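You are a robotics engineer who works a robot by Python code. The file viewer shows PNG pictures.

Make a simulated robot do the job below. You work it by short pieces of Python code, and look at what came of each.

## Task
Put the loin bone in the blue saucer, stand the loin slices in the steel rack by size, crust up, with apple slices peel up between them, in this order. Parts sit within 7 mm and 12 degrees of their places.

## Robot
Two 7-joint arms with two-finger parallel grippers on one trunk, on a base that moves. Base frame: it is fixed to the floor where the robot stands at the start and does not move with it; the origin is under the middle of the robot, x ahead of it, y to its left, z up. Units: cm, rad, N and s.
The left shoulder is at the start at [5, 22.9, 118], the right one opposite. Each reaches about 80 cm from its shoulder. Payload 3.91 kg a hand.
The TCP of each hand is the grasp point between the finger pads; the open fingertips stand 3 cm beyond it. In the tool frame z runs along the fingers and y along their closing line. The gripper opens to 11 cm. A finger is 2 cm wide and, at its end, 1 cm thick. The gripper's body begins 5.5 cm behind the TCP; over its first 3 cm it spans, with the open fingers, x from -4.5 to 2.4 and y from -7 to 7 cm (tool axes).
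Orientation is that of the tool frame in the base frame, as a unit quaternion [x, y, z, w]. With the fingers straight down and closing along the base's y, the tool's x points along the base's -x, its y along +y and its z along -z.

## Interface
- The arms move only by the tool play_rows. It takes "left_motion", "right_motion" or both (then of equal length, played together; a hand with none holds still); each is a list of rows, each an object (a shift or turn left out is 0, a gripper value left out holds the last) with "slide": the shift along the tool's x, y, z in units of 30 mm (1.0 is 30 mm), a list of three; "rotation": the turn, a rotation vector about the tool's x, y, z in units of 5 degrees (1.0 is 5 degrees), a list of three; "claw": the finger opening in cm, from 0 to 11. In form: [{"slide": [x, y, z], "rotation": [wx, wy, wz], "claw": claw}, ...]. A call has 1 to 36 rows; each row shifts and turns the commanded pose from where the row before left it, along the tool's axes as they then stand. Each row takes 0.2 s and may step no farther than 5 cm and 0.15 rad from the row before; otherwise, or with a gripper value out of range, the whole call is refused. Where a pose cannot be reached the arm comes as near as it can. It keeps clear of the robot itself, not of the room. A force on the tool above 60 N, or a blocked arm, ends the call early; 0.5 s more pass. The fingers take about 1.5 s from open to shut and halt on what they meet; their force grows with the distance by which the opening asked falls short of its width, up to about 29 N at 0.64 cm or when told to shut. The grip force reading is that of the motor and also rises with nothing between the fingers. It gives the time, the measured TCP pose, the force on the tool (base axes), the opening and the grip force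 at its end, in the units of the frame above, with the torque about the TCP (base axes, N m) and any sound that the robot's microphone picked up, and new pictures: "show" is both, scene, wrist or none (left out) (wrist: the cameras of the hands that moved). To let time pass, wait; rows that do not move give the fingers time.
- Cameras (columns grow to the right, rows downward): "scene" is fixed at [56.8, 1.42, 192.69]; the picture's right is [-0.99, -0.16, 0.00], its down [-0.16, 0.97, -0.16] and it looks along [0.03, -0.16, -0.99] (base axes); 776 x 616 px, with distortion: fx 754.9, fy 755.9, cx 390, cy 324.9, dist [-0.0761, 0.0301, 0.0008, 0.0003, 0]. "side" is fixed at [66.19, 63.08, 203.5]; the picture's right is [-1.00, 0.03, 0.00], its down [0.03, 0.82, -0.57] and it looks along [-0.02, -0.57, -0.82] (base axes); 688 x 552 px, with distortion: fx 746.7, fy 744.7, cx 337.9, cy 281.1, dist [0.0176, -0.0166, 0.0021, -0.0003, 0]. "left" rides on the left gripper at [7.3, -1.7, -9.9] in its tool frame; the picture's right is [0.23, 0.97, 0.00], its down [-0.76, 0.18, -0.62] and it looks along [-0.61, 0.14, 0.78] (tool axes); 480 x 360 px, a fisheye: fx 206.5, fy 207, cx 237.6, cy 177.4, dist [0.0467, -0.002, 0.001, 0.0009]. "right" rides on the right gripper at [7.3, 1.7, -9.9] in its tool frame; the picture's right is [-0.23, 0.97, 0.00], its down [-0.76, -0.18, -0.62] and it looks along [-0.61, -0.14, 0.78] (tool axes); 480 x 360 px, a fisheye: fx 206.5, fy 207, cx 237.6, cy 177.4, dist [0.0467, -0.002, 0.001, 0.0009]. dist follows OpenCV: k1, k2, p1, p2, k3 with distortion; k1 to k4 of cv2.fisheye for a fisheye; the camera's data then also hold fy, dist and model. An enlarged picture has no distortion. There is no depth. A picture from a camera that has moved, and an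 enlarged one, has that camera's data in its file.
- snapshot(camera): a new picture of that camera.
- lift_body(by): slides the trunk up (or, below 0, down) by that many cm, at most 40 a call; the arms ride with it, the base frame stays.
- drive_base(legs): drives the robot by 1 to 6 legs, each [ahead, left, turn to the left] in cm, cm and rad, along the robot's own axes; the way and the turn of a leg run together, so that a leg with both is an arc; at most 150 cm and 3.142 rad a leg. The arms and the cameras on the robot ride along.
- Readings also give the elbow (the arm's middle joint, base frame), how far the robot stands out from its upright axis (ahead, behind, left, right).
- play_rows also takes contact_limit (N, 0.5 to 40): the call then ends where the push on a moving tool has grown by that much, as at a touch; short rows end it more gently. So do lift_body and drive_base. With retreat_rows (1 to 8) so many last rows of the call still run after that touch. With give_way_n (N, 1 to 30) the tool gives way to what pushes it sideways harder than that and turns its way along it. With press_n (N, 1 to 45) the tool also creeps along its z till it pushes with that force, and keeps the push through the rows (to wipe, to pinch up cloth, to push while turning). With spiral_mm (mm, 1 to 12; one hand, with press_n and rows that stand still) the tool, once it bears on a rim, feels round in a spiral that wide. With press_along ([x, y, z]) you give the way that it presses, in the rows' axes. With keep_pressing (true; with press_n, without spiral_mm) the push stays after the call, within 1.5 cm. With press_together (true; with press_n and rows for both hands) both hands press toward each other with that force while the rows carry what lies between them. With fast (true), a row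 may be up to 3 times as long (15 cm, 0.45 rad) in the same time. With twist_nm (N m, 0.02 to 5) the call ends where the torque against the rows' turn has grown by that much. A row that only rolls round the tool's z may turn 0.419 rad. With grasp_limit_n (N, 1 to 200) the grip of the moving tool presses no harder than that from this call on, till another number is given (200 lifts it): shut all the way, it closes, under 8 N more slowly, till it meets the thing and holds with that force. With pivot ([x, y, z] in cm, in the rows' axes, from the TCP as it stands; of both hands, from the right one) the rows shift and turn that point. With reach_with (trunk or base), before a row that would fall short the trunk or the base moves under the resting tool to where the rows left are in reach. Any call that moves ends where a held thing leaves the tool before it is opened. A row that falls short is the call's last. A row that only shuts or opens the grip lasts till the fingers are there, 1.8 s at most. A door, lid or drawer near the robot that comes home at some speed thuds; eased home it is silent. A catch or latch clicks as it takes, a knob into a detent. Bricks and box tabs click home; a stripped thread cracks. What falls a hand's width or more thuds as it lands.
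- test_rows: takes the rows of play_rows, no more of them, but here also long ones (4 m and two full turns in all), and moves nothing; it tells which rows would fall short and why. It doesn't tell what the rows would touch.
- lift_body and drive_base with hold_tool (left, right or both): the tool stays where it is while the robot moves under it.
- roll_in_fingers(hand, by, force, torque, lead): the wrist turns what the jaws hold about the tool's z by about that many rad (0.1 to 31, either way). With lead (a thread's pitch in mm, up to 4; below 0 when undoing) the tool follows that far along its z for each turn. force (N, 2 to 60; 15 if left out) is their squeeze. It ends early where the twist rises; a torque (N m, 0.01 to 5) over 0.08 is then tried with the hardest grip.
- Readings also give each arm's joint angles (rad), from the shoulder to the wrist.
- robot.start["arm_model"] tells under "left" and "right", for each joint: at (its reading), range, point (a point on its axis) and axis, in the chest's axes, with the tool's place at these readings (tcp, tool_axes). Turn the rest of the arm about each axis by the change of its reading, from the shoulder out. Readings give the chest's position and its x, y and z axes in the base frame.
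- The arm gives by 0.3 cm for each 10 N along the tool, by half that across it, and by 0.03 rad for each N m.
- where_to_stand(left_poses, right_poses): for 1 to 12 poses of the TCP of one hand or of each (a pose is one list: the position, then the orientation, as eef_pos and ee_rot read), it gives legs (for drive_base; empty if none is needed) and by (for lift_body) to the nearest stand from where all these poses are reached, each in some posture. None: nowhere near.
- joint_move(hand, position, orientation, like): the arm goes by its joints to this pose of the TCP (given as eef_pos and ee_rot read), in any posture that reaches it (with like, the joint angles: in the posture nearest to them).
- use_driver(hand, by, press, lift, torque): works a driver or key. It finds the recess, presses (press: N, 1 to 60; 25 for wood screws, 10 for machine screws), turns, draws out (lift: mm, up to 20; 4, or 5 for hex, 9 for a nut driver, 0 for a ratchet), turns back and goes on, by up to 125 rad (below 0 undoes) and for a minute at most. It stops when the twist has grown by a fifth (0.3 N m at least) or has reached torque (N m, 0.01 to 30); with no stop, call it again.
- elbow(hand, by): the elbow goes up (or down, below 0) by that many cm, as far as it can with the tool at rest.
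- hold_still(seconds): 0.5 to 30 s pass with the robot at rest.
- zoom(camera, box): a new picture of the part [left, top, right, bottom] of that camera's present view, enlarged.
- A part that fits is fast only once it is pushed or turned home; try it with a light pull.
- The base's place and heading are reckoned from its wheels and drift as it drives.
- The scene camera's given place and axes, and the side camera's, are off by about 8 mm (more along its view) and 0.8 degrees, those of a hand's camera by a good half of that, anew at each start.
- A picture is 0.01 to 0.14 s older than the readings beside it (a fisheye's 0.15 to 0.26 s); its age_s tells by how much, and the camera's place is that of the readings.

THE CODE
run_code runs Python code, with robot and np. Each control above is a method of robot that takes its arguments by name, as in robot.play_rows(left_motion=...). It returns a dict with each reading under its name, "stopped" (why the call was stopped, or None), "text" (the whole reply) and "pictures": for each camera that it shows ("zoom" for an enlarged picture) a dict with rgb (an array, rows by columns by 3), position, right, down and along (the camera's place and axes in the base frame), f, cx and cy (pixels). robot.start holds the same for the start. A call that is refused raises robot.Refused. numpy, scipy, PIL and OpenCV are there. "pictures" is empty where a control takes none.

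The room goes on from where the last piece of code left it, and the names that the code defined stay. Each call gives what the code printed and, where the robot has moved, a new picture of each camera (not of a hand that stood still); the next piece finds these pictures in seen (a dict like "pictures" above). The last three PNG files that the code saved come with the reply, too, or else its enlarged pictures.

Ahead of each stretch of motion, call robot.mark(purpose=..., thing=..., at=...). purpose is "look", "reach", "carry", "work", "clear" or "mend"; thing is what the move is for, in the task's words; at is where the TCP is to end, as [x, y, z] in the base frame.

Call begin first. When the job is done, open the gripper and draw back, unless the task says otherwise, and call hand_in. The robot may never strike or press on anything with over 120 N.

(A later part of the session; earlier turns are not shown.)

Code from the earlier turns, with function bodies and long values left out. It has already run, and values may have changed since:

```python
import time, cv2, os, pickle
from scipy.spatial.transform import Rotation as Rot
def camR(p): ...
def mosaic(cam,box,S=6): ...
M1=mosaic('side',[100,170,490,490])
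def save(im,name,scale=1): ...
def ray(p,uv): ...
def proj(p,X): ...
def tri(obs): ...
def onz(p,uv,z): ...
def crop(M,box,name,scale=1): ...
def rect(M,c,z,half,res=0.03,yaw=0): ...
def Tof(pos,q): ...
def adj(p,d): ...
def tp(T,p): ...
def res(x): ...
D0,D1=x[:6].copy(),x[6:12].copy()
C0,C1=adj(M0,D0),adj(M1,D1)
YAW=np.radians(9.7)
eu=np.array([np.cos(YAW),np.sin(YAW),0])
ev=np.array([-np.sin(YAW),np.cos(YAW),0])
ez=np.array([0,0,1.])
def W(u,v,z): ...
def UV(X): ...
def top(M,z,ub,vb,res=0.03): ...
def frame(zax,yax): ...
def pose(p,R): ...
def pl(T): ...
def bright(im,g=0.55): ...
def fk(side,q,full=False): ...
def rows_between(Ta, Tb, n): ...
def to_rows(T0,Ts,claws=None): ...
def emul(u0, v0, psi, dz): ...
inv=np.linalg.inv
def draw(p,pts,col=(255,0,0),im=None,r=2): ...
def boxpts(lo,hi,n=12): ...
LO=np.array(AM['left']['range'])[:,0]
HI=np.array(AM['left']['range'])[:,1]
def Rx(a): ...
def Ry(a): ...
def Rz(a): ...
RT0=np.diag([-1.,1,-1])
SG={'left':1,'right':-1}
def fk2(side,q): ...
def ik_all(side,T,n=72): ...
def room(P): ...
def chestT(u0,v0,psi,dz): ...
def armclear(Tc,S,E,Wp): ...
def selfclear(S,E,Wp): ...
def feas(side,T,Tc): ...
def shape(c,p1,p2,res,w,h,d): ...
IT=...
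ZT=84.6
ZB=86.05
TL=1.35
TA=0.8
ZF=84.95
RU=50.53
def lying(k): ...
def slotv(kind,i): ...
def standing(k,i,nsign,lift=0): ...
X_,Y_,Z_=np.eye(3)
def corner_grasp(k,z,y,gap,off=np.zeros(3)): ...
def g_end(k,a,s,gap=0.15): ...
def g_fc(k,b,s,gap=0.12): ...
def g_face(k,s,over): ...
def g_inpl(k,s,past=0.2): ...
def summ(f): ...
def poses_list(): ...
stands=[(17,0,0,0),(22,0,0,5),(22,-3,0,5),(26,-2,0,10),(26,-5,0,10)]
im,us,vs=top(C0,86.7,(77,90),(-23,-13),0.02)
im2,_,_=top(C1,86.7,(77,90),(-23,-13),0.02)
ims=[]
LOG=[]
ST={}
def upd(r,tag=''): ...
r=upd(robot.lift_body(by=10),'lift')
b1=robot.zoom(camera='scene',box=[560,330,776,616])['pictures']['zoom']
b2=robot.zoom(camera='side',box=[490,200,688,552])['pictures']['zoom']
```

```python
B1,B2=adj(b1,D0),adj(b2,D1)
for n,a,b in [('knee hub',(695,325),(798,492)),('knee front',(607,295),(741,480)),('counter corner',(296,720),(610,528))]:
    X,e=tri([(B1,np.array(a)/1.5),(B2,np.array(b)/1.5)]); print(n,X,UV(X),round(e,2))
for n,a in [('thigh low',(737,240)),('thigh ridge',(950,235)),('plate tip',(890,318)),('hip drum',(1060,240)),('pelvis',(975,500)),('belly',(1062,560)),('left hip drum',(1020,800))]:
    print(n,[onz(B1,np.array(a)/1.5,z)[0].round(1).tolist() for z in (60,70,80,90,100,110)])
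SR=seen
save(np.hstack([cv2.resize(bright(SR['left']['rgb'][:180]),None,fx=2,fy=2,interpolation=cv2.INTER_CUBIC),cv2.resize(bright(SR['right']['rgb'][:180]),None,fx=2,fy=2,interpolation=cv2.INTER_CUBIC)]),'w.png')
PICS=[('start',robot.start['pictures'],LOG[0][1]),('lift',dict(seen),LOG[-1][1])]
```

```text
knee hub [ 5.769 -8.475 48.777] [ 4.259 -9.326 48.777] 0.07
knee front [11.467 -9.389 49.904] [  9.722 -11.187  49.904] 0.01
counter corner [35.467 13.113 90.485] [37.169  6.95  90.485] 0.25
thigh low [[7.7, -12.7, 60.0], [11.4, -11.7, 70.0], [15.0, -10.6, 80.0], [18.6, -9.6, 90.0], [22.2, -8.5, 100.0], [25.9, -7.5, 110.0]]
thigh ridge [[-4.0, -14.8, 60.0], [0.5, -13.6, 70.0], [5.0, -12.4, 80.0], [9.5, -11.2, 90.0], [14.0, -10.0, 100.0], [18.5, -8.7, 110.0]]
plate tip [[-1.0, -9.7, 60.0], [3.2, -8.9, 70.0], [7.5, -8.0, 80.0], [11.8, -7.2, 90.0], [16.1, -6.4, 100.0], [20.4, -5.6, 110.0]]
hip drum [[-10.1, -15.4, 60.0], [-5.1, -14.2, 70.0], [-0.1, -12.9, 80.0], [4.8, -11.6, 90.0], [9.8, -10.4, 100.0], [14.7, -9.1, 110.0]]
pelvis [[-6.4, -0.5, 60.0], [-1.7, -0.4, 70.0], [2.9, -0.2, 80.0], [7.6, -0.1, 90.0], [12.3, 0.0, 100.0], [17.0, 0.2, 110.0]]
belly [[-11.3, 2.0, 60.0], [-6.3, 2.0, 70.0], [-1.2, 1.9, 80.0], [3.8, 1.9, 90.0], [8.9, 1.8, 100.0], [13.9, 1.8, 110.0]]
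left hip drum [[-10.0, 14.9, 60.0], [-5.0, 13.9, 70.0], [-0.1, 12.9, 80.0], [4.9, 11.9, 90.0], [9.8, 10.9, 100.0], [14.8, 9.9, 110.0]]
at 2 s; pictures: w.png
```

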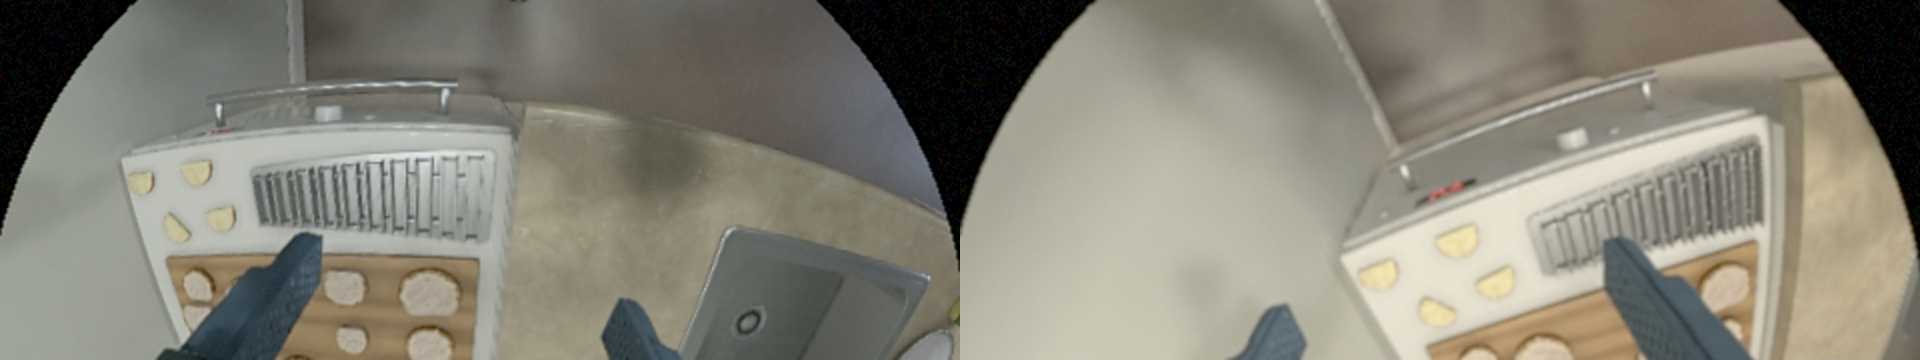

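```python
from scipy.spatial.transform import Slerp
from scipy.ndimage import gaussian_filter1d
def rv(R): return Rot.from_matrix(R).as_rotvec()
def dist(Ta,Tb): return np.linalg.norm(Ta[:3,3]-Tb[:3,3]),np.linalg.norm(rv(Ta[:3,:3].T@Tb[:3,:3]))
def dense(Ws,vl=3.6,va=0.125,blend=0.8):
    """waypoints -> dense smooth curve, parametrised in row units. Entries may be T or (T,slow) with slow<1 for the segment that ends there."""
    P=[];Q=[]; dt=0.05; Ws=[w if isinstance(w,tuple) else (w,1.0) for w in Ws]
    for (A,_),(B,sl) in zip(Ws[:-1],Ws[1:]):
        l,a=dist(A,B); L=max(l/vl,a/va)/sl; n=max(1,int(np.ceil(L/dt))); r=rv(A[:3,:3].T@B[:3,:3]); t=np.arange(n)/n
        P.append(A[:3,3]+np.outer(t,B[:3,3]-A[:3,3])); Q.append((Rot.from_matrix(A[:3,:3])*Rot.from_rotvec(np.outer(t,r))).as_quat())
    P.append(Ws[-1][0][None,:3,3]); Q.append(Rot.from_matrix(Ws[-1][0][:3,:3]).as_quat()[None])
    P=np.vstack(P);Q=np.vstack(Q)
    for i in range(1,len(Q)):
        if Q[i]@Q[i-1]<0: Q[i]*=-1
    s=blend/dt; pad=int(2*s)
    P=np.pad(P,((pad,pad),(0,0)),'edge'); Q=np.pad(Q,((pad,pad),(0,0)),'edge')
    P=gaussian_filter1d(P,s,axis=0,mode='nearest',truncate=2); Q=gaussian_filter1d(Q,s,axis=0,mode='nearest',truncate=2)
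    return P,Q/np.linalg.norm(Q,axis=1,keepdims=True),len(P)*dt
def path(Ws,n=None,**kw):
    P,Q,L=dense(Ws,**kw); n=n or max(2,int(np.ceil(L-0.6))); out=[]
    for t in np.linspace(0,len(P)-1,n+1)[1:]:
        i=min(int(t),len(P)-2); f=t-i; out.append(Tof(P[i]*(1-f)+P[i+1]*f,Q[i]*(1-f)+Q[i+1]*f))
    return out
def jac(side,q):
    g=SG[side]; S=np.array([5,22.9*g,0]); R1=Ry(-q[0]); R2=R1@Rx(g*q[1]); R3=R2@Rz(g*q[2]); E=S+R3@[2,0,-31]; R4=R3@Ry(-q[3]); Wp=E+R4@[-2,0,-30]
    R5=R4@Rz(g*q[4]); R6=R5@Ry(-q[5]); R7=R6@Rz(g*q[6]); p=Wp+R7@[0,0,-19]
    ax=np.array([[0,-1,0],g*R1[:,0],g*R2[:,2],-R3[:,1],g*R4[:,2],-R5[:,1],g*R6[:,2]]); o=np.array([S,S,S,E,Wp,Wp,Wp])
    return pose(p,R7@RT0),np.vstack([np.cross(ax,p-o).T/100,ax.T]),S,E,Wp
def sim(side,q,Ts,Tc,k=0.0,qref=None,w=None,sub=2):
    q=np.array(q,float); out=[]; Ci=inv(Tc); w=np.ones(7) if w is None else w
    for T in Ts:
        G=Ci@T
        for it in range(6):
            F,J,S,E,Wp=jac(side,q); e=np.r_[(G[:3,3]-F[:3,3])/100,rv(G[:3,:3]@F[:3,:3].T)]
            ww=w.copy()
            for _ in range(3):
                Jw=J*ww; Jp=(ww[:,None])*(Jw.T@inv(Jw@Jw.T+1e-5*np.eye(6))); dq=Jp@e
                if k and it==0: dq+=(np.eye(7)-Jp@J)@(k*(qref-q))
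                bad=((q+dq<LO+0.02)&(dq<0))|((q+dq>HI-0.02)&(dq>0))
                if not (bad&(ww>0.01)).any(): break
                ww[bad]=1e-3
            m=np.abs(dq).max(); q=np.clip(q+dq*min(1,0.25/(m+1e-9)),LO+0.02,HI-0.02)
        F,J,S,E,Wp=jac(side,q); out.append((q.copy(),dist(F,G),tp(Tc,E)[0],armclear(Tc,S,E,Wp)[0],selfclear(S,E,Wp)[0]))
    return out
def swivel(side,q):
    F,J,S,E,Wp=jac(side,q); a=(Wp-S)/np.linalg.norm(Wp-S); dn=np.array([0,0,-1.]); dn-=a*(a@dn); dn/=np.linalg.norm(dn); o=np.cross(a,dn)*SG[side]
    return np.degrees(np.arctan2((E-S)@o,(E-S)@dn))
def chest(): return pose(ST['chest position'],np.array(ST['chest axes']).T)
STAND=(24.5,-2,0,10.05); TcS=chestT(*STAND)
back=chest()@inv(TcS)
zt=-ez*np.cos(0.5)+(eu*0.6-ev*0.8)*np.sin(0.5)
PARK=pose(W(57,17,104),frame(zt,-(ev*0.6+eu*0.8)))
print('camera side',UV(PARK[:3,0]))
TL_=ST['T']['left']; goal=back@PARK
print(np.degrees(rv(goal[:3,:3]@TL_[:3,:3].T)))
Ts=path([TL_,goal]); print(len(Ts))
o=sim('left',ST['left_joint angles'],Ts,chest())
for a in o[::3]+[o[-1]]: print(a[0],np.round(a[1],2),a[2],round(a[3],1),round(a[4],1),round(swivel('left',a[0])))
print(robot.test_rows(left_motion=to_rows(TL_,Ts))['text'])
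R0=PICS[1][1]['right']
print(UV(onz(R0,[((1600-960)/2,75/2),((1810-960)/2,42/2),((1400-960)/2,150/2)],0)),UV(onz(R0,[((1600-960)/2,75/2),((1810-960)/2,42/2)],10)))
```

```text
camera side [ 0.527 -0.702  0.479]
[-31.452  15.699 123.621]
21
[ 1.995  0.509 -1.469  1.712 -1.147  1.81  -1.855] [0. 0.] [ 30.542  36.172 139.718] 39.4 21.2 95
[ 1.951  0.619 -1.503  1.835 -1.14   1.694 -1.576] [0. 0.] [ 29.527  39.174 137.939] 38.6 21.3 94
[ 1.896  0.77  -1.552  1.993 -1.173  1.531 -1.233] [0. 0.] [ 27.467  42.945 135.594] 37.2 21.2 93
[ 1.837  0.924 -1.613  2.146 -1.261  1.36  -0.897] [0. 0.] [ 24.636  46.354 133.251] 35.1 20.8 93
[ 1.767  1.076 -1.687  2.284 -1.411  1.193 -0.551] [0. 0.] [ 21.246  49.156 130.993] 33.3 20.0 93
[ 1.675  1.215 -1.769  2.399 -1.638  1.04  -0.176] [0. 0.] [ 17.658  51.19  128.93 ] 29.3 18.9 94
[ 1.553  1.322 -1.848  2.476 -1.934  0.915  0.231] [0. 0.] [ 14.534  52.386 127.287] 25.3 17.6 96
[ 1.525  1.338 -1.862  2.486 -1.998  0.896  0.314] [0. 0.] [ 14.034  52.534 127.022] 24.6 17.4 97
every row is in reach
[[ 43.574  15.344   0.   ]
 [ 46.417 102.34    0.   ]
 [ 44.724 -51.752   0.   ]] [[42.268 11.807 10.   ]
 [44.899 92.308 10.   ]]
at 2 s; pictures: scene, side
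```

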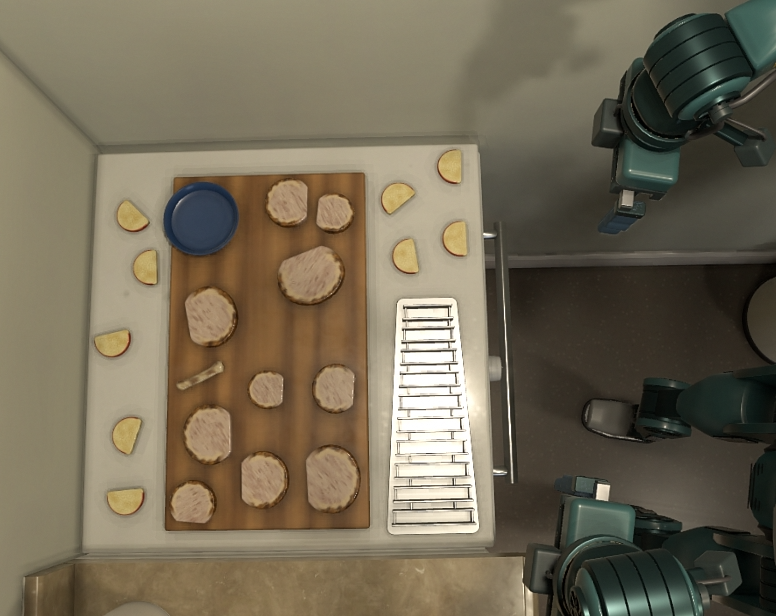

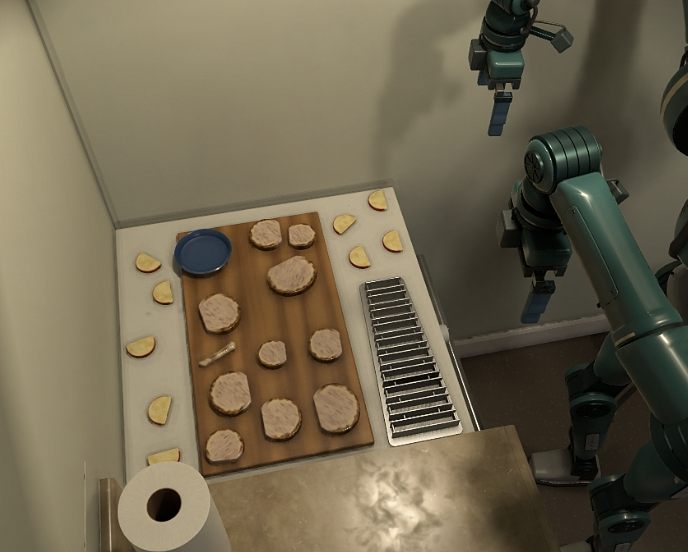

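```python
CMD={s:ST['T'][s].copy() for s in('left','right')}
def fkw(side,st=None):
    st=st or ST; return pose(st['chest position'],np.array(st['chest axes']).T)@fk2(side,st[side+'_joint angles'])[0]
def play(L=None,R=None,cl=None,cr=None,tag='',**kw):
    args={}; n=max(len(L or []),len(R or []))
    for side,Ts,c in(('left',L,cl),('right',R,cr)):
        if Ts is None: continue
        Ts=list(Ts)+[Ts[-1]]*(n-len(Ts))
        if c is not None:
            c=list(c) if isinstance(c,(list,tuple,np.ndarray)) else [c]
            c=c+[None]*(n-len(c))
        args[side+'_motion']=to_rows(CMD[side],Ts,c)
    r=upd(robot.play_rows(**args,**kw),tag)
    for side,Ts in(('left',L),('right',R)):
        if Ts is None: continue
        m=ST['T'][side]; f=fkw(side); G=Ts[-1]
        print(side,'meas',UV(m[:3,3]),'err',UV(m[:3,3]-G[:3,3]),np.degrees(UV(rv(m[:3,:3]@G[:3,:3].T))).round(2),'fk err',UV(f[:3,3]-G[:3,3]),'| F',UV(ST[side+'_contact_force']).round(1),'w',ST[side+'_width'],'gf',ST[side+'_finger_force'],'q',ST[side+'_joint angles'],'sw',round(swivel(side,ST[side+'_joint angles'])),'elbow',UV(ST[side+'_elbow']).round(1))
        CMD[side]=G.copy() if not r['stopped'] else m.copy()
    print('t',r['t'],'stopped',r['stopped'],'chest z',ST['chest position'][2],[l for l in r['text'].split('\n') if not any(l.startswith(p) for p in('t:','left_','right_','trunk','robot x','stands','chest'))])
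    LOG[-1][1]['CMD']={s:CMD[s].copy() for s in CMD}
    return r
def mark(purpose,thing,T): robot.mark(purpose=purpose,thing=thing,at=[round(float(a),1) for a in T[:3,3]])
zt=-ez*np.cos(0.45)+(eu*0.6-ev*0.8)*np.sin(0.45)
PARK=pose(W(63,16,101),frame(zt,-(ev*0.6+eu*0.8)))
goal=back@PARK
Ts=path([CMD['left'],goal]); print(len(Ts))
o=sim('left',ST['left_joint angles'],Ts,chest()); a=o[-1]; print(a[0],a[2],min(b[3] for b in o),round(swivel('left',a[0])))
print(robot.test_rows(left_motion=to_rows(CMD['left'],Ts))['text'])
TsL1=Ts; qL1=ST['left_joint angles']
mark('reach','loin slices',goal)
r=play(L=Ts,tag='left ready')
```

```text
21
[ 1.487  1.131 -1.852  2.238 -1.948  0.879  0.275] [ 19.897  50.042 126.201] 21.34183230638029 98
every row is in reach
left meas [ 40.97   11.126 101.14 ] err [-0.051 -0.032  0.108] [-0.11 -0.27  0.15] fk err [-0.146 -0.037  0.192] | F [-0.5  0.5  0.5] w 11.0 gf 0.2 q [1.536, 1.127, -1.892, 2.248, -1.943, 0.869, 0.293] sw 99 elbow [ 28.   45.9 126.4]
t 6.3 stopped None chest z 127.7 ["left joints allow a turn about the tool's z of: [3.491, -2.793]"]
at 6 s; pictures: scene, left, side
```

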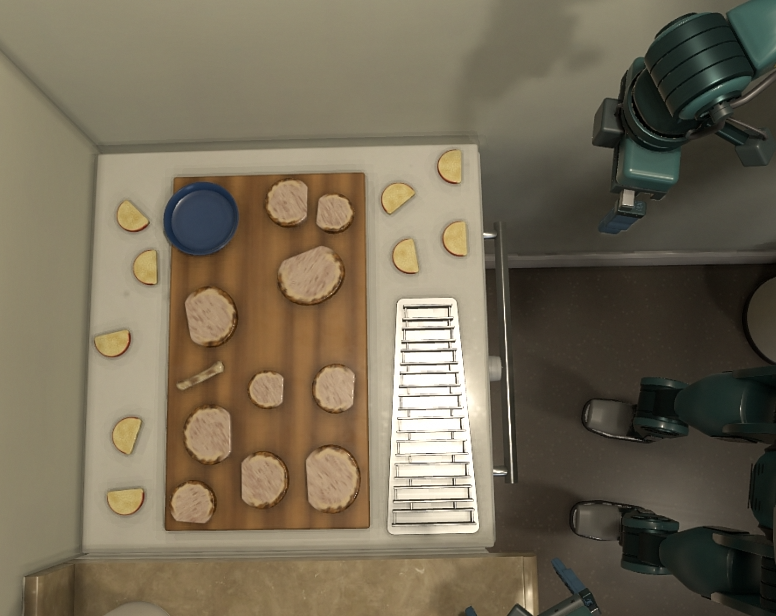

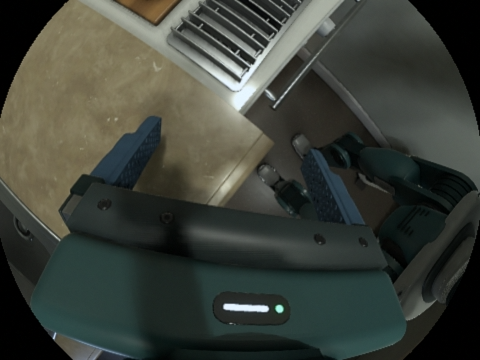

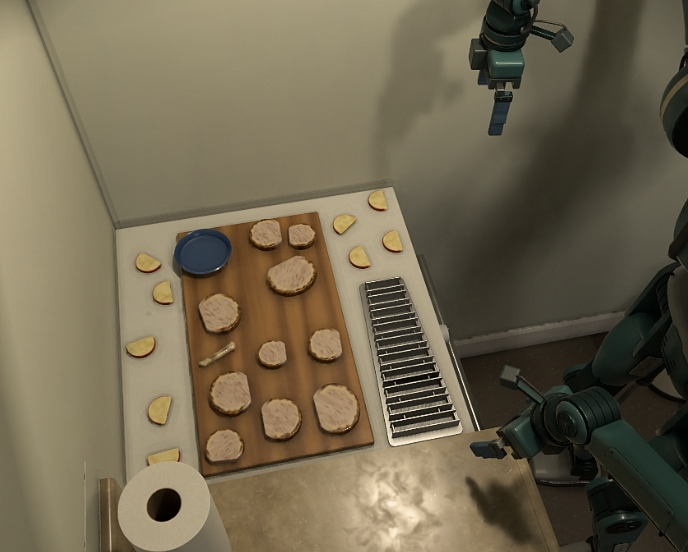

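```python
PICS.append(('left ready',dict(seen),LOG[-1][1]))
IT['bone']=dict(c=np.array([83.15,-18.3]),ang=25.0)
Tbone=pose(W(83.15,-18.3,ZB),Rz(YAW+np.radians(25)))
def g_bone(t,s,gap=0.15):
    t=np.radians(t); R=frame(-Z_*np.cos(t)+X_*np.sin(t),s*Y_); cs=[R@[sx,0,3] for sx in(-1,1)]; lowc=min(cs,key=lambda c:c[2]); mid=R@[0,0,2.4]
    return pose(np.array([-mid[0],0,gap-lowc[2]]),R)
GB=Tbone@g_bone(28,-1); print('cam side',UV(GB[:3,0]),UV(GB[:3,3]))
def shift(T,d): T=T.copy(); T[:3,3]=T[:3,3]+d; return T
HB=shift(GB,ez*7-GB[:3,2]*2)
back=chest()@inv(chestT(24.5,-2,0,ST['chest position'][2]-117.92))
goal=back@HB
qR=np.array(ST['right_joint angles'])
Ts=path([CMD['right'],goal]); print(len(Ts))
o=sim('right',qR,Ts,chest())
for a in o[::3]+[o[-1]]: print(a[0],np.round(a[1],2),UV(a[2]),round(a[3],1),round(a[4],1),round(swivel('right',a[0])))
Q,E,PH,S_,Wp=ik_all('right',inv(chest())@goal)
for sw in (35,50,70,90,110):
    c=[i for i in range(len(Q)) if abs(np.degrees(PH[i])-sw)<1 and Q[i][5]>0]
    for i in c:
        cl=[];dev=[]
        for t in np.linspace(0,1,21):
            F,J,S_,E_,Wp=jac('right',qR+(Q[i]-qR)*t); cl.append(armclear(chest(),S_,E_,Wp)[0]); dev.append(tp(chest(),F[:3,3])[0])
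        print(sw,Q[i],round(min(cl),1),UV(dev[10]))
```

```text
cam side [0.8   0.373 0.469] [ 82.129 -18.776  89.318]
25
[-0.26   2.414  0.371  1.956 -0.8    1.288 -2.584] [0. 0.] [  5.402 -44.51  150.062] 2.5 23.7 131
[-0.353  2.458  0.344  1.922 -0.737  1.162 -2.359] [0. 0.] [  7.893 -43.895 150.008] 3.1 23.5 134
[-0.468  2.511  0.313  1.882 -0.65   0.986 -2.078] [0. 0.] [ 11.002 -43.13  149.517] 3.9 23.3 139
[-0.593  2.531  0.322  1.85  -0.615  0.818 -1.759] [0. 0.] [ 13.864 -43.087 148.007] 3.9 24.1 141
[-0.728  2.537  0.364  1.82  -0.653  0.652 -1.381] [0. 0.] [ 16.516 -43.328 145.803] 3.7 25.2 141
[-0.875  2.543  0.434  1.784 -0.809  0.501 -0.897] [0. 0.] [ 19.083 -43.488 143.036] 3.5 26.3 139
[-1.049  2.543  0.555  1.73  -1.18   0.426 -0.222] [0. 0.] [ 21.459 -43.717 139.295] 3.3 27.4 135
[-1.12   2.546  0.596  1.736 -1.565  0.411  0.489] [2.81 0.  ] [ 22.278 -43.741 137.665] 3.3 27.8 134
[-1.132  2.546  0.601  1.748 -1.714  0.427  0.796] [4.75 0.  ] [ 22.398 -43.754 137.378] 3.2 27.9 133
[-1.132  2.546  0.601  1.748 -1.714  0.427  0.796] [4.75 0.  ] [ 22.398 -43.754 137.378] 3.2 27.9 133
35 [ 0.621  0.389 -0.502  1.59  -2.54   1.468  0.068] -7.3 [ 34.819 -53.615 109.123]
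50 [ 0.74   0.539 -0.742  1.59  -2.384  1.349  0.218] -7.3 [ 34.475 -53.346 109.118]
70 [ 0.981  0.684 -1.131  1.59  -2.197  1.159  0.392] -7.3 [ 34.182 -53.089 108.762]
90 [ 1.297  0.736 -1.588  1.59  -2.03   0.942  0.542] -7.3 [ 34.362 -52.223 107.557]
110 [ 1.61   0.677 -2.041  1.59  -1.876  0.707  0.67 ] -7.4 [ 35.525 -49.769 105.481]
at 6 s; pictures: none, as the robot has not moved
```

```python
GP=np.vstack([boxpts((-1,-6.9,-5),(1,6.9,3),2),boxpts((-2.4,-5.4,-10.5),(2.4,5.4,-5.3),2),boxpts((-4.5,-1.7,-10),(-2.3,1.7,-5.8),2),boxpts((6.2,-3.2,-12.6),(9.6,3.2,-9.2),2)]); GP=np.unique(GP,axis=0)
HB2=shift(HB,ez*7-eu*5)
Gc=inv(chestT(24.5,-2,0,9.8))@HB2
Q,E,PH,S_,Wp=ik_all('right',Gc)
i=[i for i in range(len(Q)) if abs(np.degrees(PH[i])-45)<1 and Q[i][5]>0][0]; qG=Q[i]; print(qG,Gc[:3,3])
for stand in [(10,4,25),(12,10,0),(12,6,20),(12,6,28),(12,8,22),(14,8,30),(14,5,35)]:
    Tc=chestT(*stand,9.8); cl=[];gc=[];tp_=[]
    for t in np.linspace(0,1,41):
        F,J,S_,E_,Wp=jac('right',qR+(qG-qR)*t); cl.append(armclear(Tc,S_,E_,Wp)[0]); gc.append(room(UV(tp(Tc@F,GP))).min()); tp_.append(F[:3,3])
    tp_=np.array(tp_); d=(tp_[-1]-tp_[0]); d/=np.linalg.norm(d); dev=np.linalg.norm((tp_-tp_[0])-np.outer((tp_-tp_[0])@d,d),axis=1).max()
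    print(stand,round(min(cl),1),round(min(gc),1),'dev',round(dev,1))
print(tp_[::5])
```

```text
[ 0.698  0.566 -0.591  1.881 -2.37   1.615  0.296] [ 51.778 -17.173 -22.636]
(10, 4, 25) 5.0 8.2 dev 19.3
(12, 10, 0) 3.1 12.2 dev 19.3
(12, 6, 20) 4.7 8.5 dev 19.3
(12, 6, 28) 8.6 7.9 dev 19.3
(12, 8, 22) 7.6 8.1 dev 19.3
(14, 8, 30) 11.7 7.7 dev 19.3
(14, 5, 35) 11.7 7.4 dev 19.3
[[ 38.406 -28.813  -3.567]
 [ 38.677 -35.874  -4.39 ]
 [ 38.581 -40.988  -7.345]
 [ 38.957 -43.512 -11.788]
 [ 40.313 -43.141 -16.736]
 [ 42.735 -39.909 -21.1  ]
 [ 45.903 -34.137 -23.922]
 [ 49.189 -26.346 -24.531]
 [ 51.778 -17.173 -22.636]]
at 6 s; pictures: none, as the robot has not moved
```

```python
def leg_to(u,v,psi):
    x,y,h=ST['robot x, y, heading']; d=Rz(-h)[:2,:2]@(W(u,v,0)[:2]-[x,y]); th=YAW+np.radians(psi)-h
    a,b=np.sin(th)/th,(1-np.cos(th))/th; l=np.linalg.solve([[a,-b],[b,a]],d); return [float(l[0]),float(l[1]),float(th)]
leg=leg_to(12,6,22); print(leg)
mark('reach','loin bone',HB)
r=upd(robot.drive_base(legs=[leg]),'drive1'); print(r['text']); print(UV([*ST['robot x, y, heading'][:2],0]),np.degrees(ST['robot x, y, heading'][2]-YAW))
```

```text
[12.494663825404155, 4.632672186966127, 0.5502693728822025]
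t: 8.4
left_eef_pos: [32.95, 43.95, 101.28]
left_ee_rot: [0.96, -0.168, 0.222, 0.037]
left_contact_force: [-0.2, -0.2, 0.5]
left_torque: [0.01, -0.02, -0.01]
left_width: 11.0
left_finger_force: 0.1
left_joint angles: [1.534, 1.126, -1.892, 2.244, -1.943, 0.867, 0.291]
left_elbow: [-0.23, 60.97, 126.82]
right_eef_pos: [58.53, 4.89, 124.2]
right_ee_rot: [-0.286, 0.958, 0.001, 0.0]
right_contact_force: [0.4, 0.1, 0.5]
right_torque: [-0.04, 0.01, 0.0]
right_width: 11.02
right_finger_force: 0.0
right_joint angles: [-0.258, 2.416, 0.374, 1.958, -0.801, 1.292, -2.59]
right_elbow: [44.91, -20.76, 149.97]
trunk travel left (down, up): [-49.7, 0.6]
robot x, y, heading: [10.51, 8.33, 0.581]
stands out: [45.0, 29.5, 56.5, 50.3]
chest position: [10.6, 7.88, 127.71]
chest axes: [[0.8358, 0.5491, 0.0005], [-0.5491, 0.8358, 0.0005], [-0.0002, -0.0007, 1.0]]
[11.763  6.44   0.   ] 23.588847897100827
at 8 s; pictures: scene, right, left, side
```

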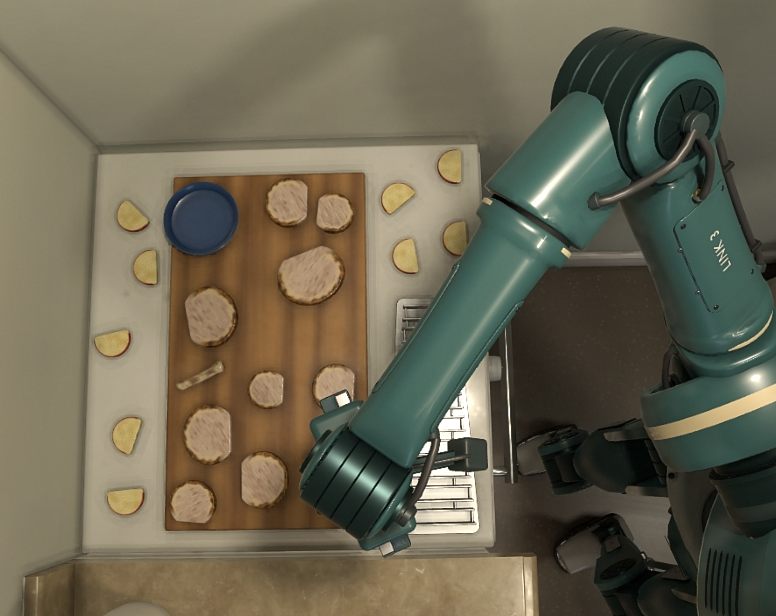

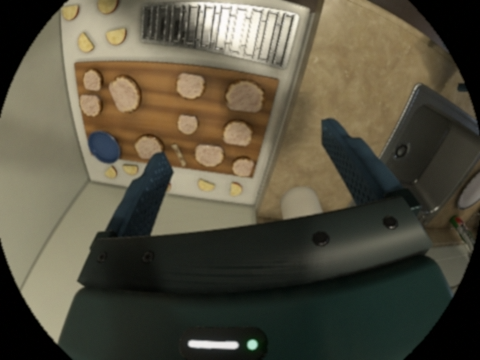

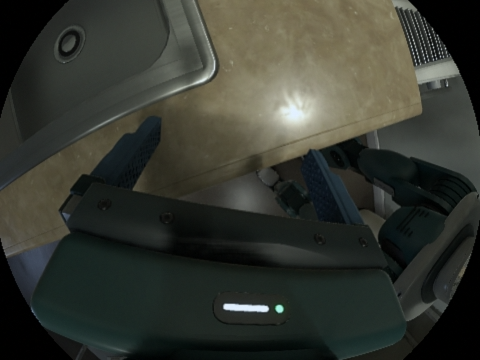

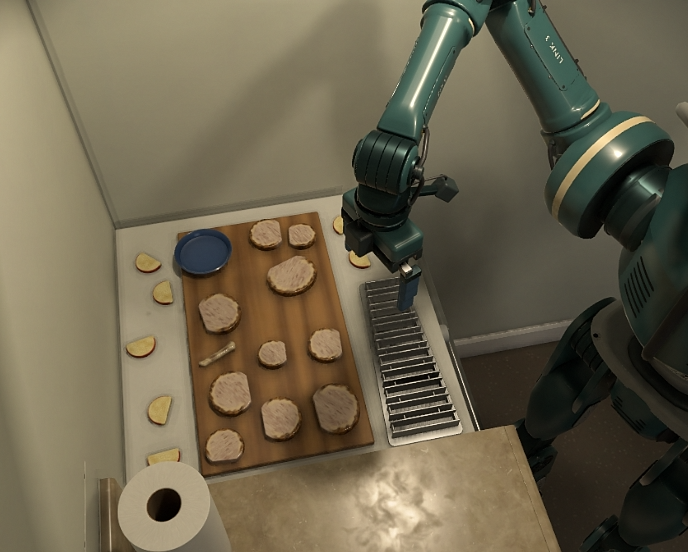

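```python
PICS.append(('drive1',dict(seen),LOG[-1][1]))
Tc=chest(); Tc[:3,:3]=Rz(np.arctan2(Tc[1,0],Tc[0,0])); G=Tc@Gc; print(UV(G[:3,3]))
mark('reach','loin bone',G)
p=pl(G)
r=upd(robot.joint_move(hand='right',position=p[:3],orientation=p[3:],like=[float(a) for a in qG]),'jm'); print(r['text']); print(swivel('right',ST['right_joint angles']))
```

```text
[ 66.098  10.978 105.074]
t: 12.5
left_eef_pos: [32.78, 44.07, 101.08]
left_ee_rot: [0.96, -0.166, 0.222, 0.037]
left_contact_force: [-0.2, -0.3, -0.3]
left_torque: [0.01, 0.0, 0.01]
left_width: 11.0
left_finger_force: 0.0
left_joint angles: [1.536, 1.126, -1.892, 2.244, -1.943, 0.869, 0.293]
left_elbow: [-0.23, 60.97, 126.82]
right_eef_pos: [63.39, 21.96, 105.12]
right_ee_rot: [0.848, 0.472, 0.212, -0.117]
right_contact_force: [0.1, 0.3, -0.3]
right_torque: [-0.03, 0.01, 0.0]
right_width: 11.02
right_finger_force: 0.0
right_joint angles: [0.707, 0.574, -0.6, 1.88, -2.363, 1.611, 0.302]
right_elbow: [51.39, -11.27, 108.47]
trunk travel left (down, up): [-49.7, 0.6]
robot x, y, heading: [10.53, 8.35, 0.581]
stands out: [56.6, 29.5, 56.5, 46.0]
chest position: [10.53, 7.97, 127.74]
chest axes: [[0.8355, 0.5494, 0.0001], [-0.5494, 0.8355, 0.0001], [0.0, -0.0001, 1.0]]
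45.65818234503113
at 12 s; pictures: scene, right, side
```

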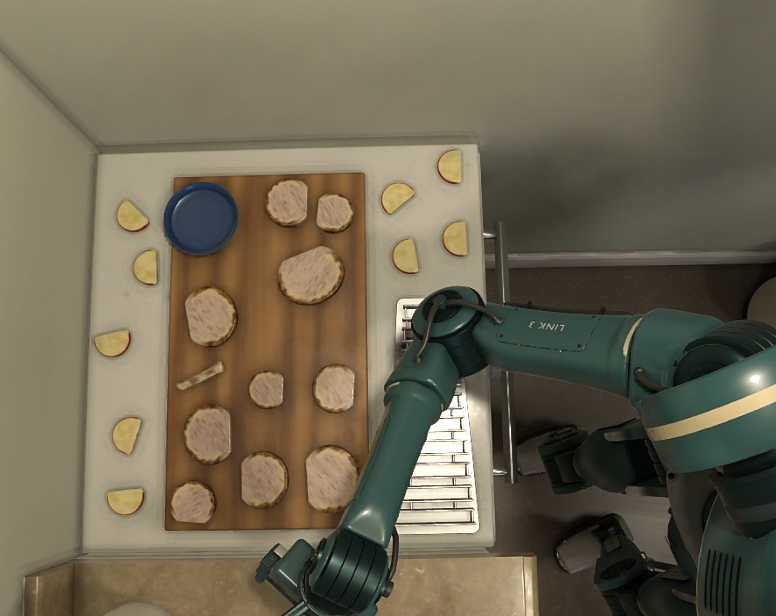

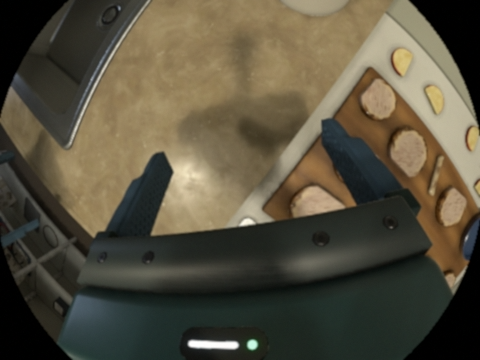

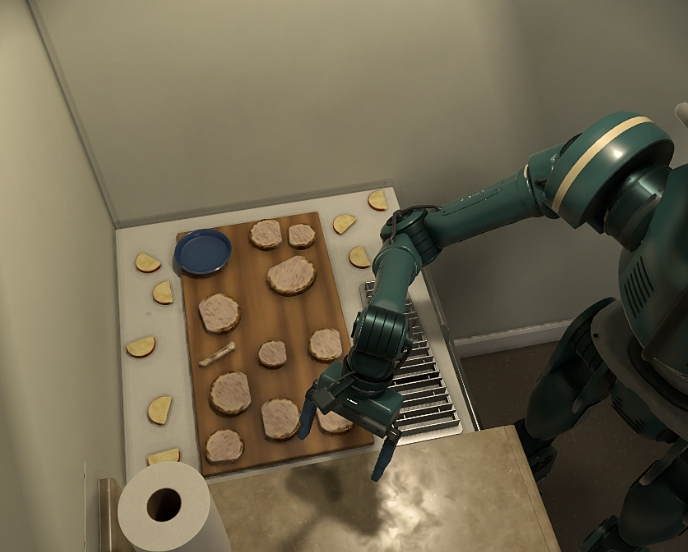

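```python
PICS.append(('jm',dict(seen),LOG[-1][1]))
def zoom(cam,box):
    z=robot.zoom(camera=cam,box=[int(b) for b in box])['pictures']['zoom']
    return adj(z,D0 if cam=='scene' else D1) if cam in('scene','side') else z
def fingerpts(w,n=8): return np.vstack([boxpts((-1,w/2,0.3),(1,w/2+1,3),n),boxpts((-1,-w/2-1,0.3),(1,-w/2,3),n)])
z=zoom('side',[285,365,420,490]); save(draw(z,tp(ST['T']['right'],fingerpts(11)),im=bright(z['rgb']),r=1),'c.png',1.3)
B1=zoom('scene',[490,370,776,616]); B2=zoom('side',[480,270,688,552])
save(bright(B1['rgb']),'a.png',1.5); save(bright(B2['rgb']),'b.png',1.5)
```

```text
at 12 s; pictures: c.png, a.png, b.png
```

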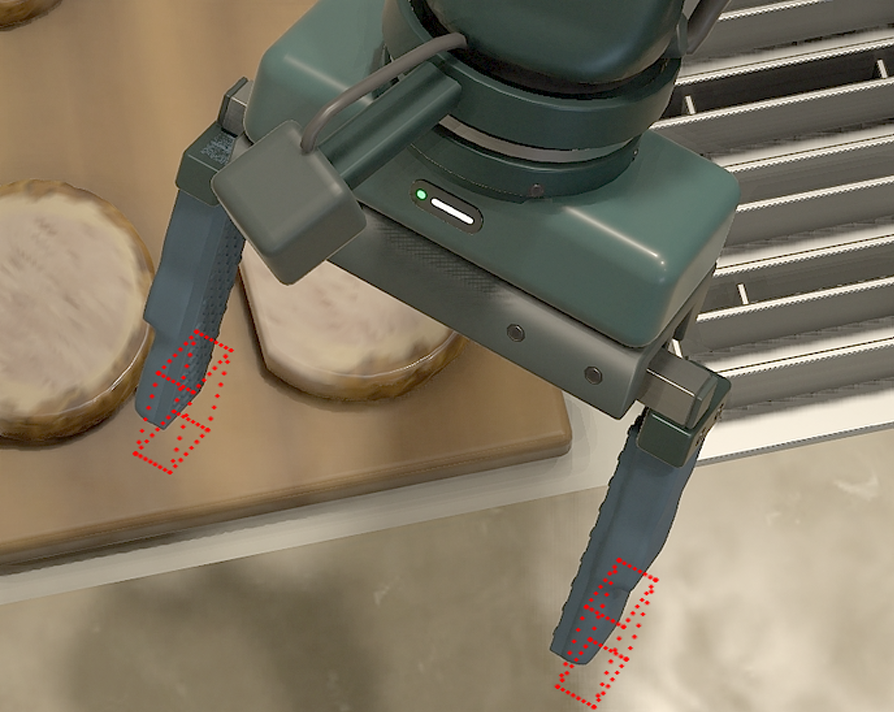

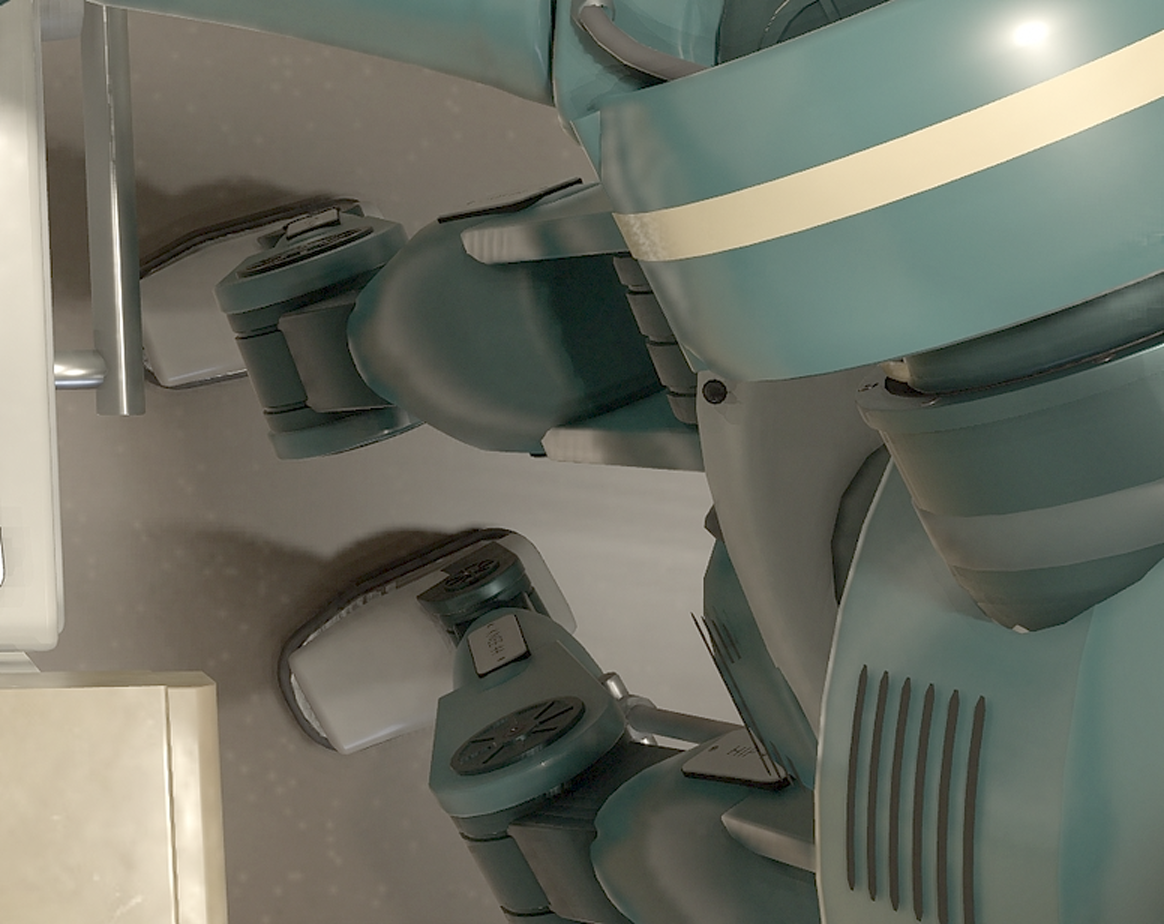

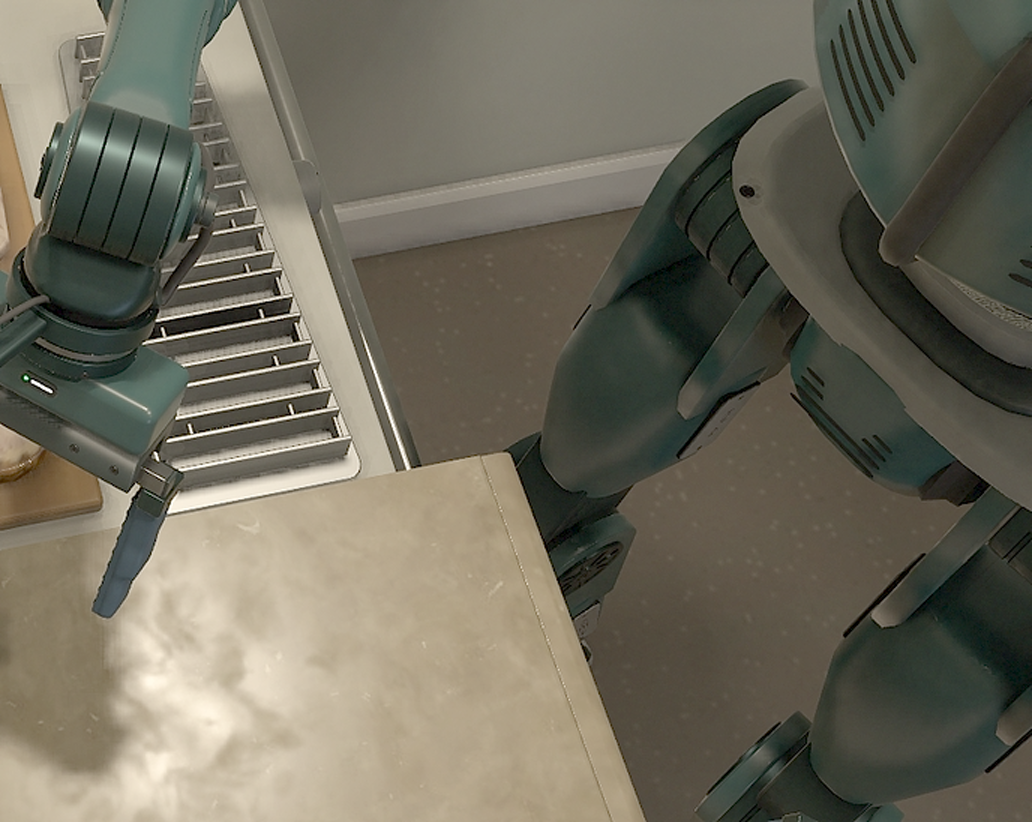

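```python
Ci=inv(chest())
for n,a,b in [('plate tip R',(543,440),(680,412)),('plate tip L',(722,820),(875,622)),('thigh low',(358,365),(562,485)),('pelvis plate',(694,616),(793,393)),('screw',(714,391),(747,191)),('ridge',(545,350),(632,375))]:
    X,e=tri([(B1,np.array(a)/1.5),(B2,np.array(b)/1.5)]); print(n,tp(Ci,X)[0]+[0,0,127.7],round(e,2))
# silhouette of the thigh in the side picture, cut with the leg's middle plane and with its outer edge
for uv in [(541,440),(547,400),(556,365),(575,330)]:
    d=ray(B2,np.array(uv)/1.5)[0]; o=tp(Ci,B2['position'])[0]; d=Ci[:3,:3]@d
    print(uv,[(o+d*(y-o[1])/d[1]+[0,0,127.7]).round(1).tolist() for y in(-13,-16)])
```

```text
plate tip R [ 4.584 -9.061 73.337] 0.05
plate tip L [ 4.998  7.857 73.311] 0.06
thigh low [  6.976 -13.01   57.443] 0.22
pelvis plate [ 5.899 -3.469 87.117] 0.02
screw [  4.254 -12.232  96.522] 0.02
ridge [  3.06  -12.707  71.138] 1.02
(541, 440) [[12.9, -13.0, 72.5], [6.3, -16.0, 58.8]]
(547, 400) [[14.6, -13.0, 80.4], [8.1, -16.0, 67.6]]
(556, 365) [[15.5, -13.0, 86.3], [9.1, -16.0, 74.0]]
(575, 330) [[15.2, -13.0, 90.4], [8.8, -16.0, 78.6]]
at 12 s; pictures: none, as the robot has not moved
```

```python
leg=leg_to(24.5,-1.5,0); print(leg)
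mark('reach','loin bone',HB2)
r=upd(robot.drive_base(legs=[leg]),'drive2'); print(r['text']); print(UV([*ST['robot x, y, heading'][:2],0]),np.degrees(ST['robot x, y, heading'][2]-YAW))
```

```text
[10.895723550397257, -10.460853420955129, -0.41170306255655]
t: 15.7
left_eef_pos: [32.13, 44.46, 101.22]
left_ee_rot: [0.961, -0.162, 0.222, 0.036]
left_contact_force: [0.2, -0.4, -0.1]
left_torque: [-0.01, -0.03, -0.01]
left_width: 11.0
left_finger_force: 0.2
left_joint angles: [1.536, 1.124, -1.892, 2.244, -1.943, 0.869, 0.293]
left_elbow: [-1.22, 60.79, 126.83]
right_eef_pos: [62.85, 22.67, 105.04]
right_ee_rot: [0.845, 0.476, 0.211, -0.119]
right_contact_force: [0.1, -0.6, 0.5]
right_torque: [0.0, 0.0, 0.0]
right_width: 11.02
right_finger_force: 0.1
right_joint angles: [0.705, 0.576, -0.6, 1.88, -2.361, 1.609, 0.3]
right_elbow: [51.52, -11.38, 108.73]
trunk travel left (down, up): [-49.7, 0.6]
robot x, y, heading: [9.98, 7.9, 0.595]
stands out: [56.6, 29.5, 56.5, 46.1]
chest position: [10.23, 8.07, 127.75]
chest axes: [[0.8295, 0.5586, 0.0001], [-0.5586, 0.8295, 0.0001], [-0.0001, -0.0001, 1.0]]
stops so far: 1
stopped in leg 1: the robot was blocked (base on something outside, ahead, 0.11 m up); the commanded pose is now the measured one
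[11.168  6.106  0.   ] 24.39098881028398
at 16 s; pictures: scene, right, left, side
```

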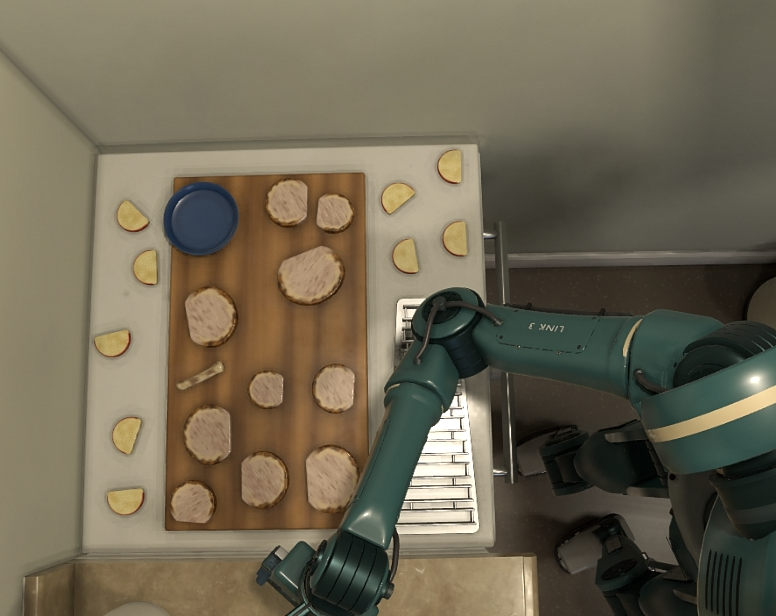

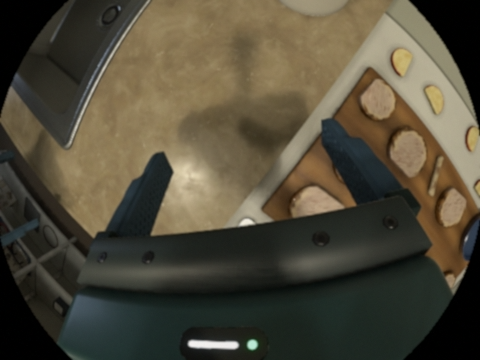

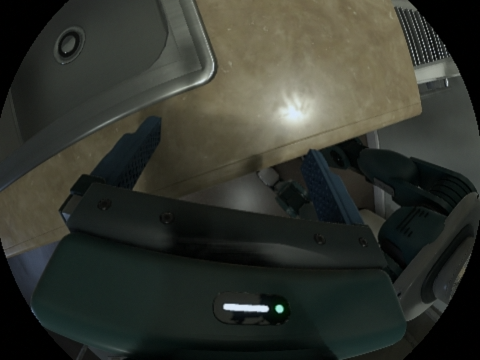

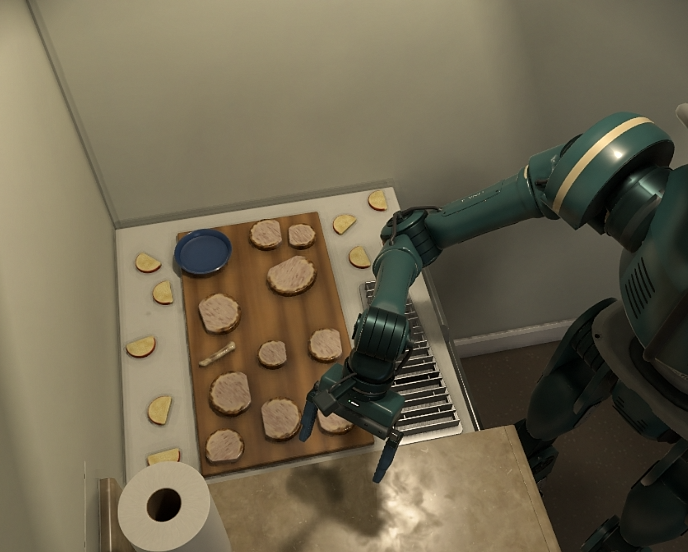

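```python
P2=PICS[2][1]
print('bin',tri([(adj(P2['scene'],D0),(746,318)),(adj(P2['side'],D1),(655,380))]))
for z in (0,20,30,40): print(z,UV(onz(adj(P2['scene'],D0),[(746,318),(776,362),(776,275)],z)).round(1).tolist(),UV(onz(adj(P2['side'],D1),[(655,380),(680,402)],z)).round(1).tolist())
save(bright(np.ascontiguousarray(P2['side']['rgb'][280:460,540:688])),'a.png',5)
save(bright(np.ascontiguousarray(seen['right']['rgb'][100:360,0:160])),'b.png',4)
ORDER=['Lc','Li','Ld','Lg','Lh','La','Lf','Lj','Lb','Le']; SLOT={k:9-i for i,k in enumerate(ORDER)}
TILT={'Lc':42,'Li':42,'Ld':42,'Lg':28,'Lh':42,'La':28,'Lf':32,'Lj':42,'Lb':42,'Le':30}
def cam_under(k,a):
    for s in(1,-1):
        G=g_end(k,a,s)
        if G[2,0]<0: return G
def okpose(side,T,Tc):
    f=feas(side,T,Tc)
    if f is None: return None
    Q,E,PH,c,d=f; ok=(Q[:,5]>0)&(c>2)&(PH>-0.5)
    if not ok.any(): return None
    return d,np.degrees(PH[ok]).min(),np.degrees(PH[ok]).max()
res_=[]
for psi in (35,45,55,65):
  for v0 in (-14,-10,-6,-2):
    for dz in (-5,0,5):
        Tc=chestT(11,v0,psi,dz); bad=[]; dm=0
        for k in ORDER:
            G=cam_under(k,TILT[k])
            for nm,T in((k,lying(k)@G),(k+'p',standing(k,SLOT[k],-1,1)@G),(k+'h',standing(k,SLOT[k],-1,5)@G)):
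                o=okpose('right',T,Tc)
                if o is None: bad.append(nm)
                else: dm=max(dm,o[0])
        res_.append((len(bad),psi,v0,dz,round(dm,1),bad))
for r_ in sorted(res_)[:25]: print(r_)
```

```text
bin (array([-39.231, -48.028, -14.864]), np.float64(1.9610976783730605))
0 [[-37.5, -38.8, 0.0], [-44.5, -27.0, 0.0], [-46.9, -50.3, 0.0]] [[-40.4, -34.2, 0.0], [-44.5, -25.9, 0.0]]
20 [[-27.9, -35.7, 20.0], [-34.1, -25.1, 20.0], [-36.3, -45.9, 20.0]] [[-29.1, -25.8, 20.0], [-32.7, -18.3, 20.0]]
30 [[-23.1, -34.1, 30.0], [-29.0, -24.1, 30.0], [-31.0, -43.7, 30.0]] [[-23.4, -21.6, 30.0], [-26.8, -14.5, 30.0]]
40 [[-18.3, -32.5, 40.0], [-23.8, -23.1, 40.0], [-25.7, -41.6, 40.0]] [[-17.7, -17.4, 40.0], [-20.9, -10.8, 40.0]]
(0, 55, -6, 5, np.float64(61.1), [])
(1, 35, -14, 0, np.float64(58.6), ['Lg'])
(1, 35, -10, 0, np.float64(57.6), ['Lg'])
(1, 35, -10, 5, np.float64(59.1), ['Lg'])
(1, 35, -6, 0, np.float64(57.5), ['Lg'])
(1, 35, -6, 5, np.float64(58.7), ['Lg'])
(1, 35, -2, 0, np.float64(59.1), ['Lg'])
(1, 35, -2, 5, np.float64(60.3), ['Lg'])
(1, 45, -14, 5, np.float64(57.0), ['Lg'])
(1, 45, -10, 5, np.float64(56.2), ['Lg'])
(1, 45, -6, 5, np.float64(57.9), ['Lg'])
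(1, 55, -14, 5, np.float64(54.6), ['Lg'])
(1, 55, -10, 5, np.float64(56.1), ['Lg'])
(1, 55, -2, 5, np.float64(60.9), ['Li'])
(2, 35, -14, -5, np.float64(57.5), ['Lg', 'Lhh'])
(2, 35, -14, 5, np.float64(60.0), ['Lg', 'La'])
(2, 35, -10, -5, np.float64(56.6), ['Lg', 'Lhh'])
(2, 35, -6, -5, np.float64(56.7), ['Ldh', 'Lg'])
(2, 45, -14, 0, np.float64(55.4), ['Lg', 'Lhh'])
(2, 45, -2, 5, np.float64(59.7), ['Li', 'Lg'])
(2, 65, -10, 5, np.float64(59.9), ['Lch', 'Lih'])
(2, 65, -6, 5, np.float64(59.7), ['Lch', 'Li'])
(3, 35, -2, -5, np.float64(58.3), ['Lch', 'Lih', 'Lg'])
(3, 45, -2, 0, np.float64(58.5), ['Lch', 'Lih', 'Lg'])
(3, 65, -14, 5, np.float64(60.4), ['Lch', 'Lih', 'Ldh'])
at 16 s; pictures: a.png, b.png
```

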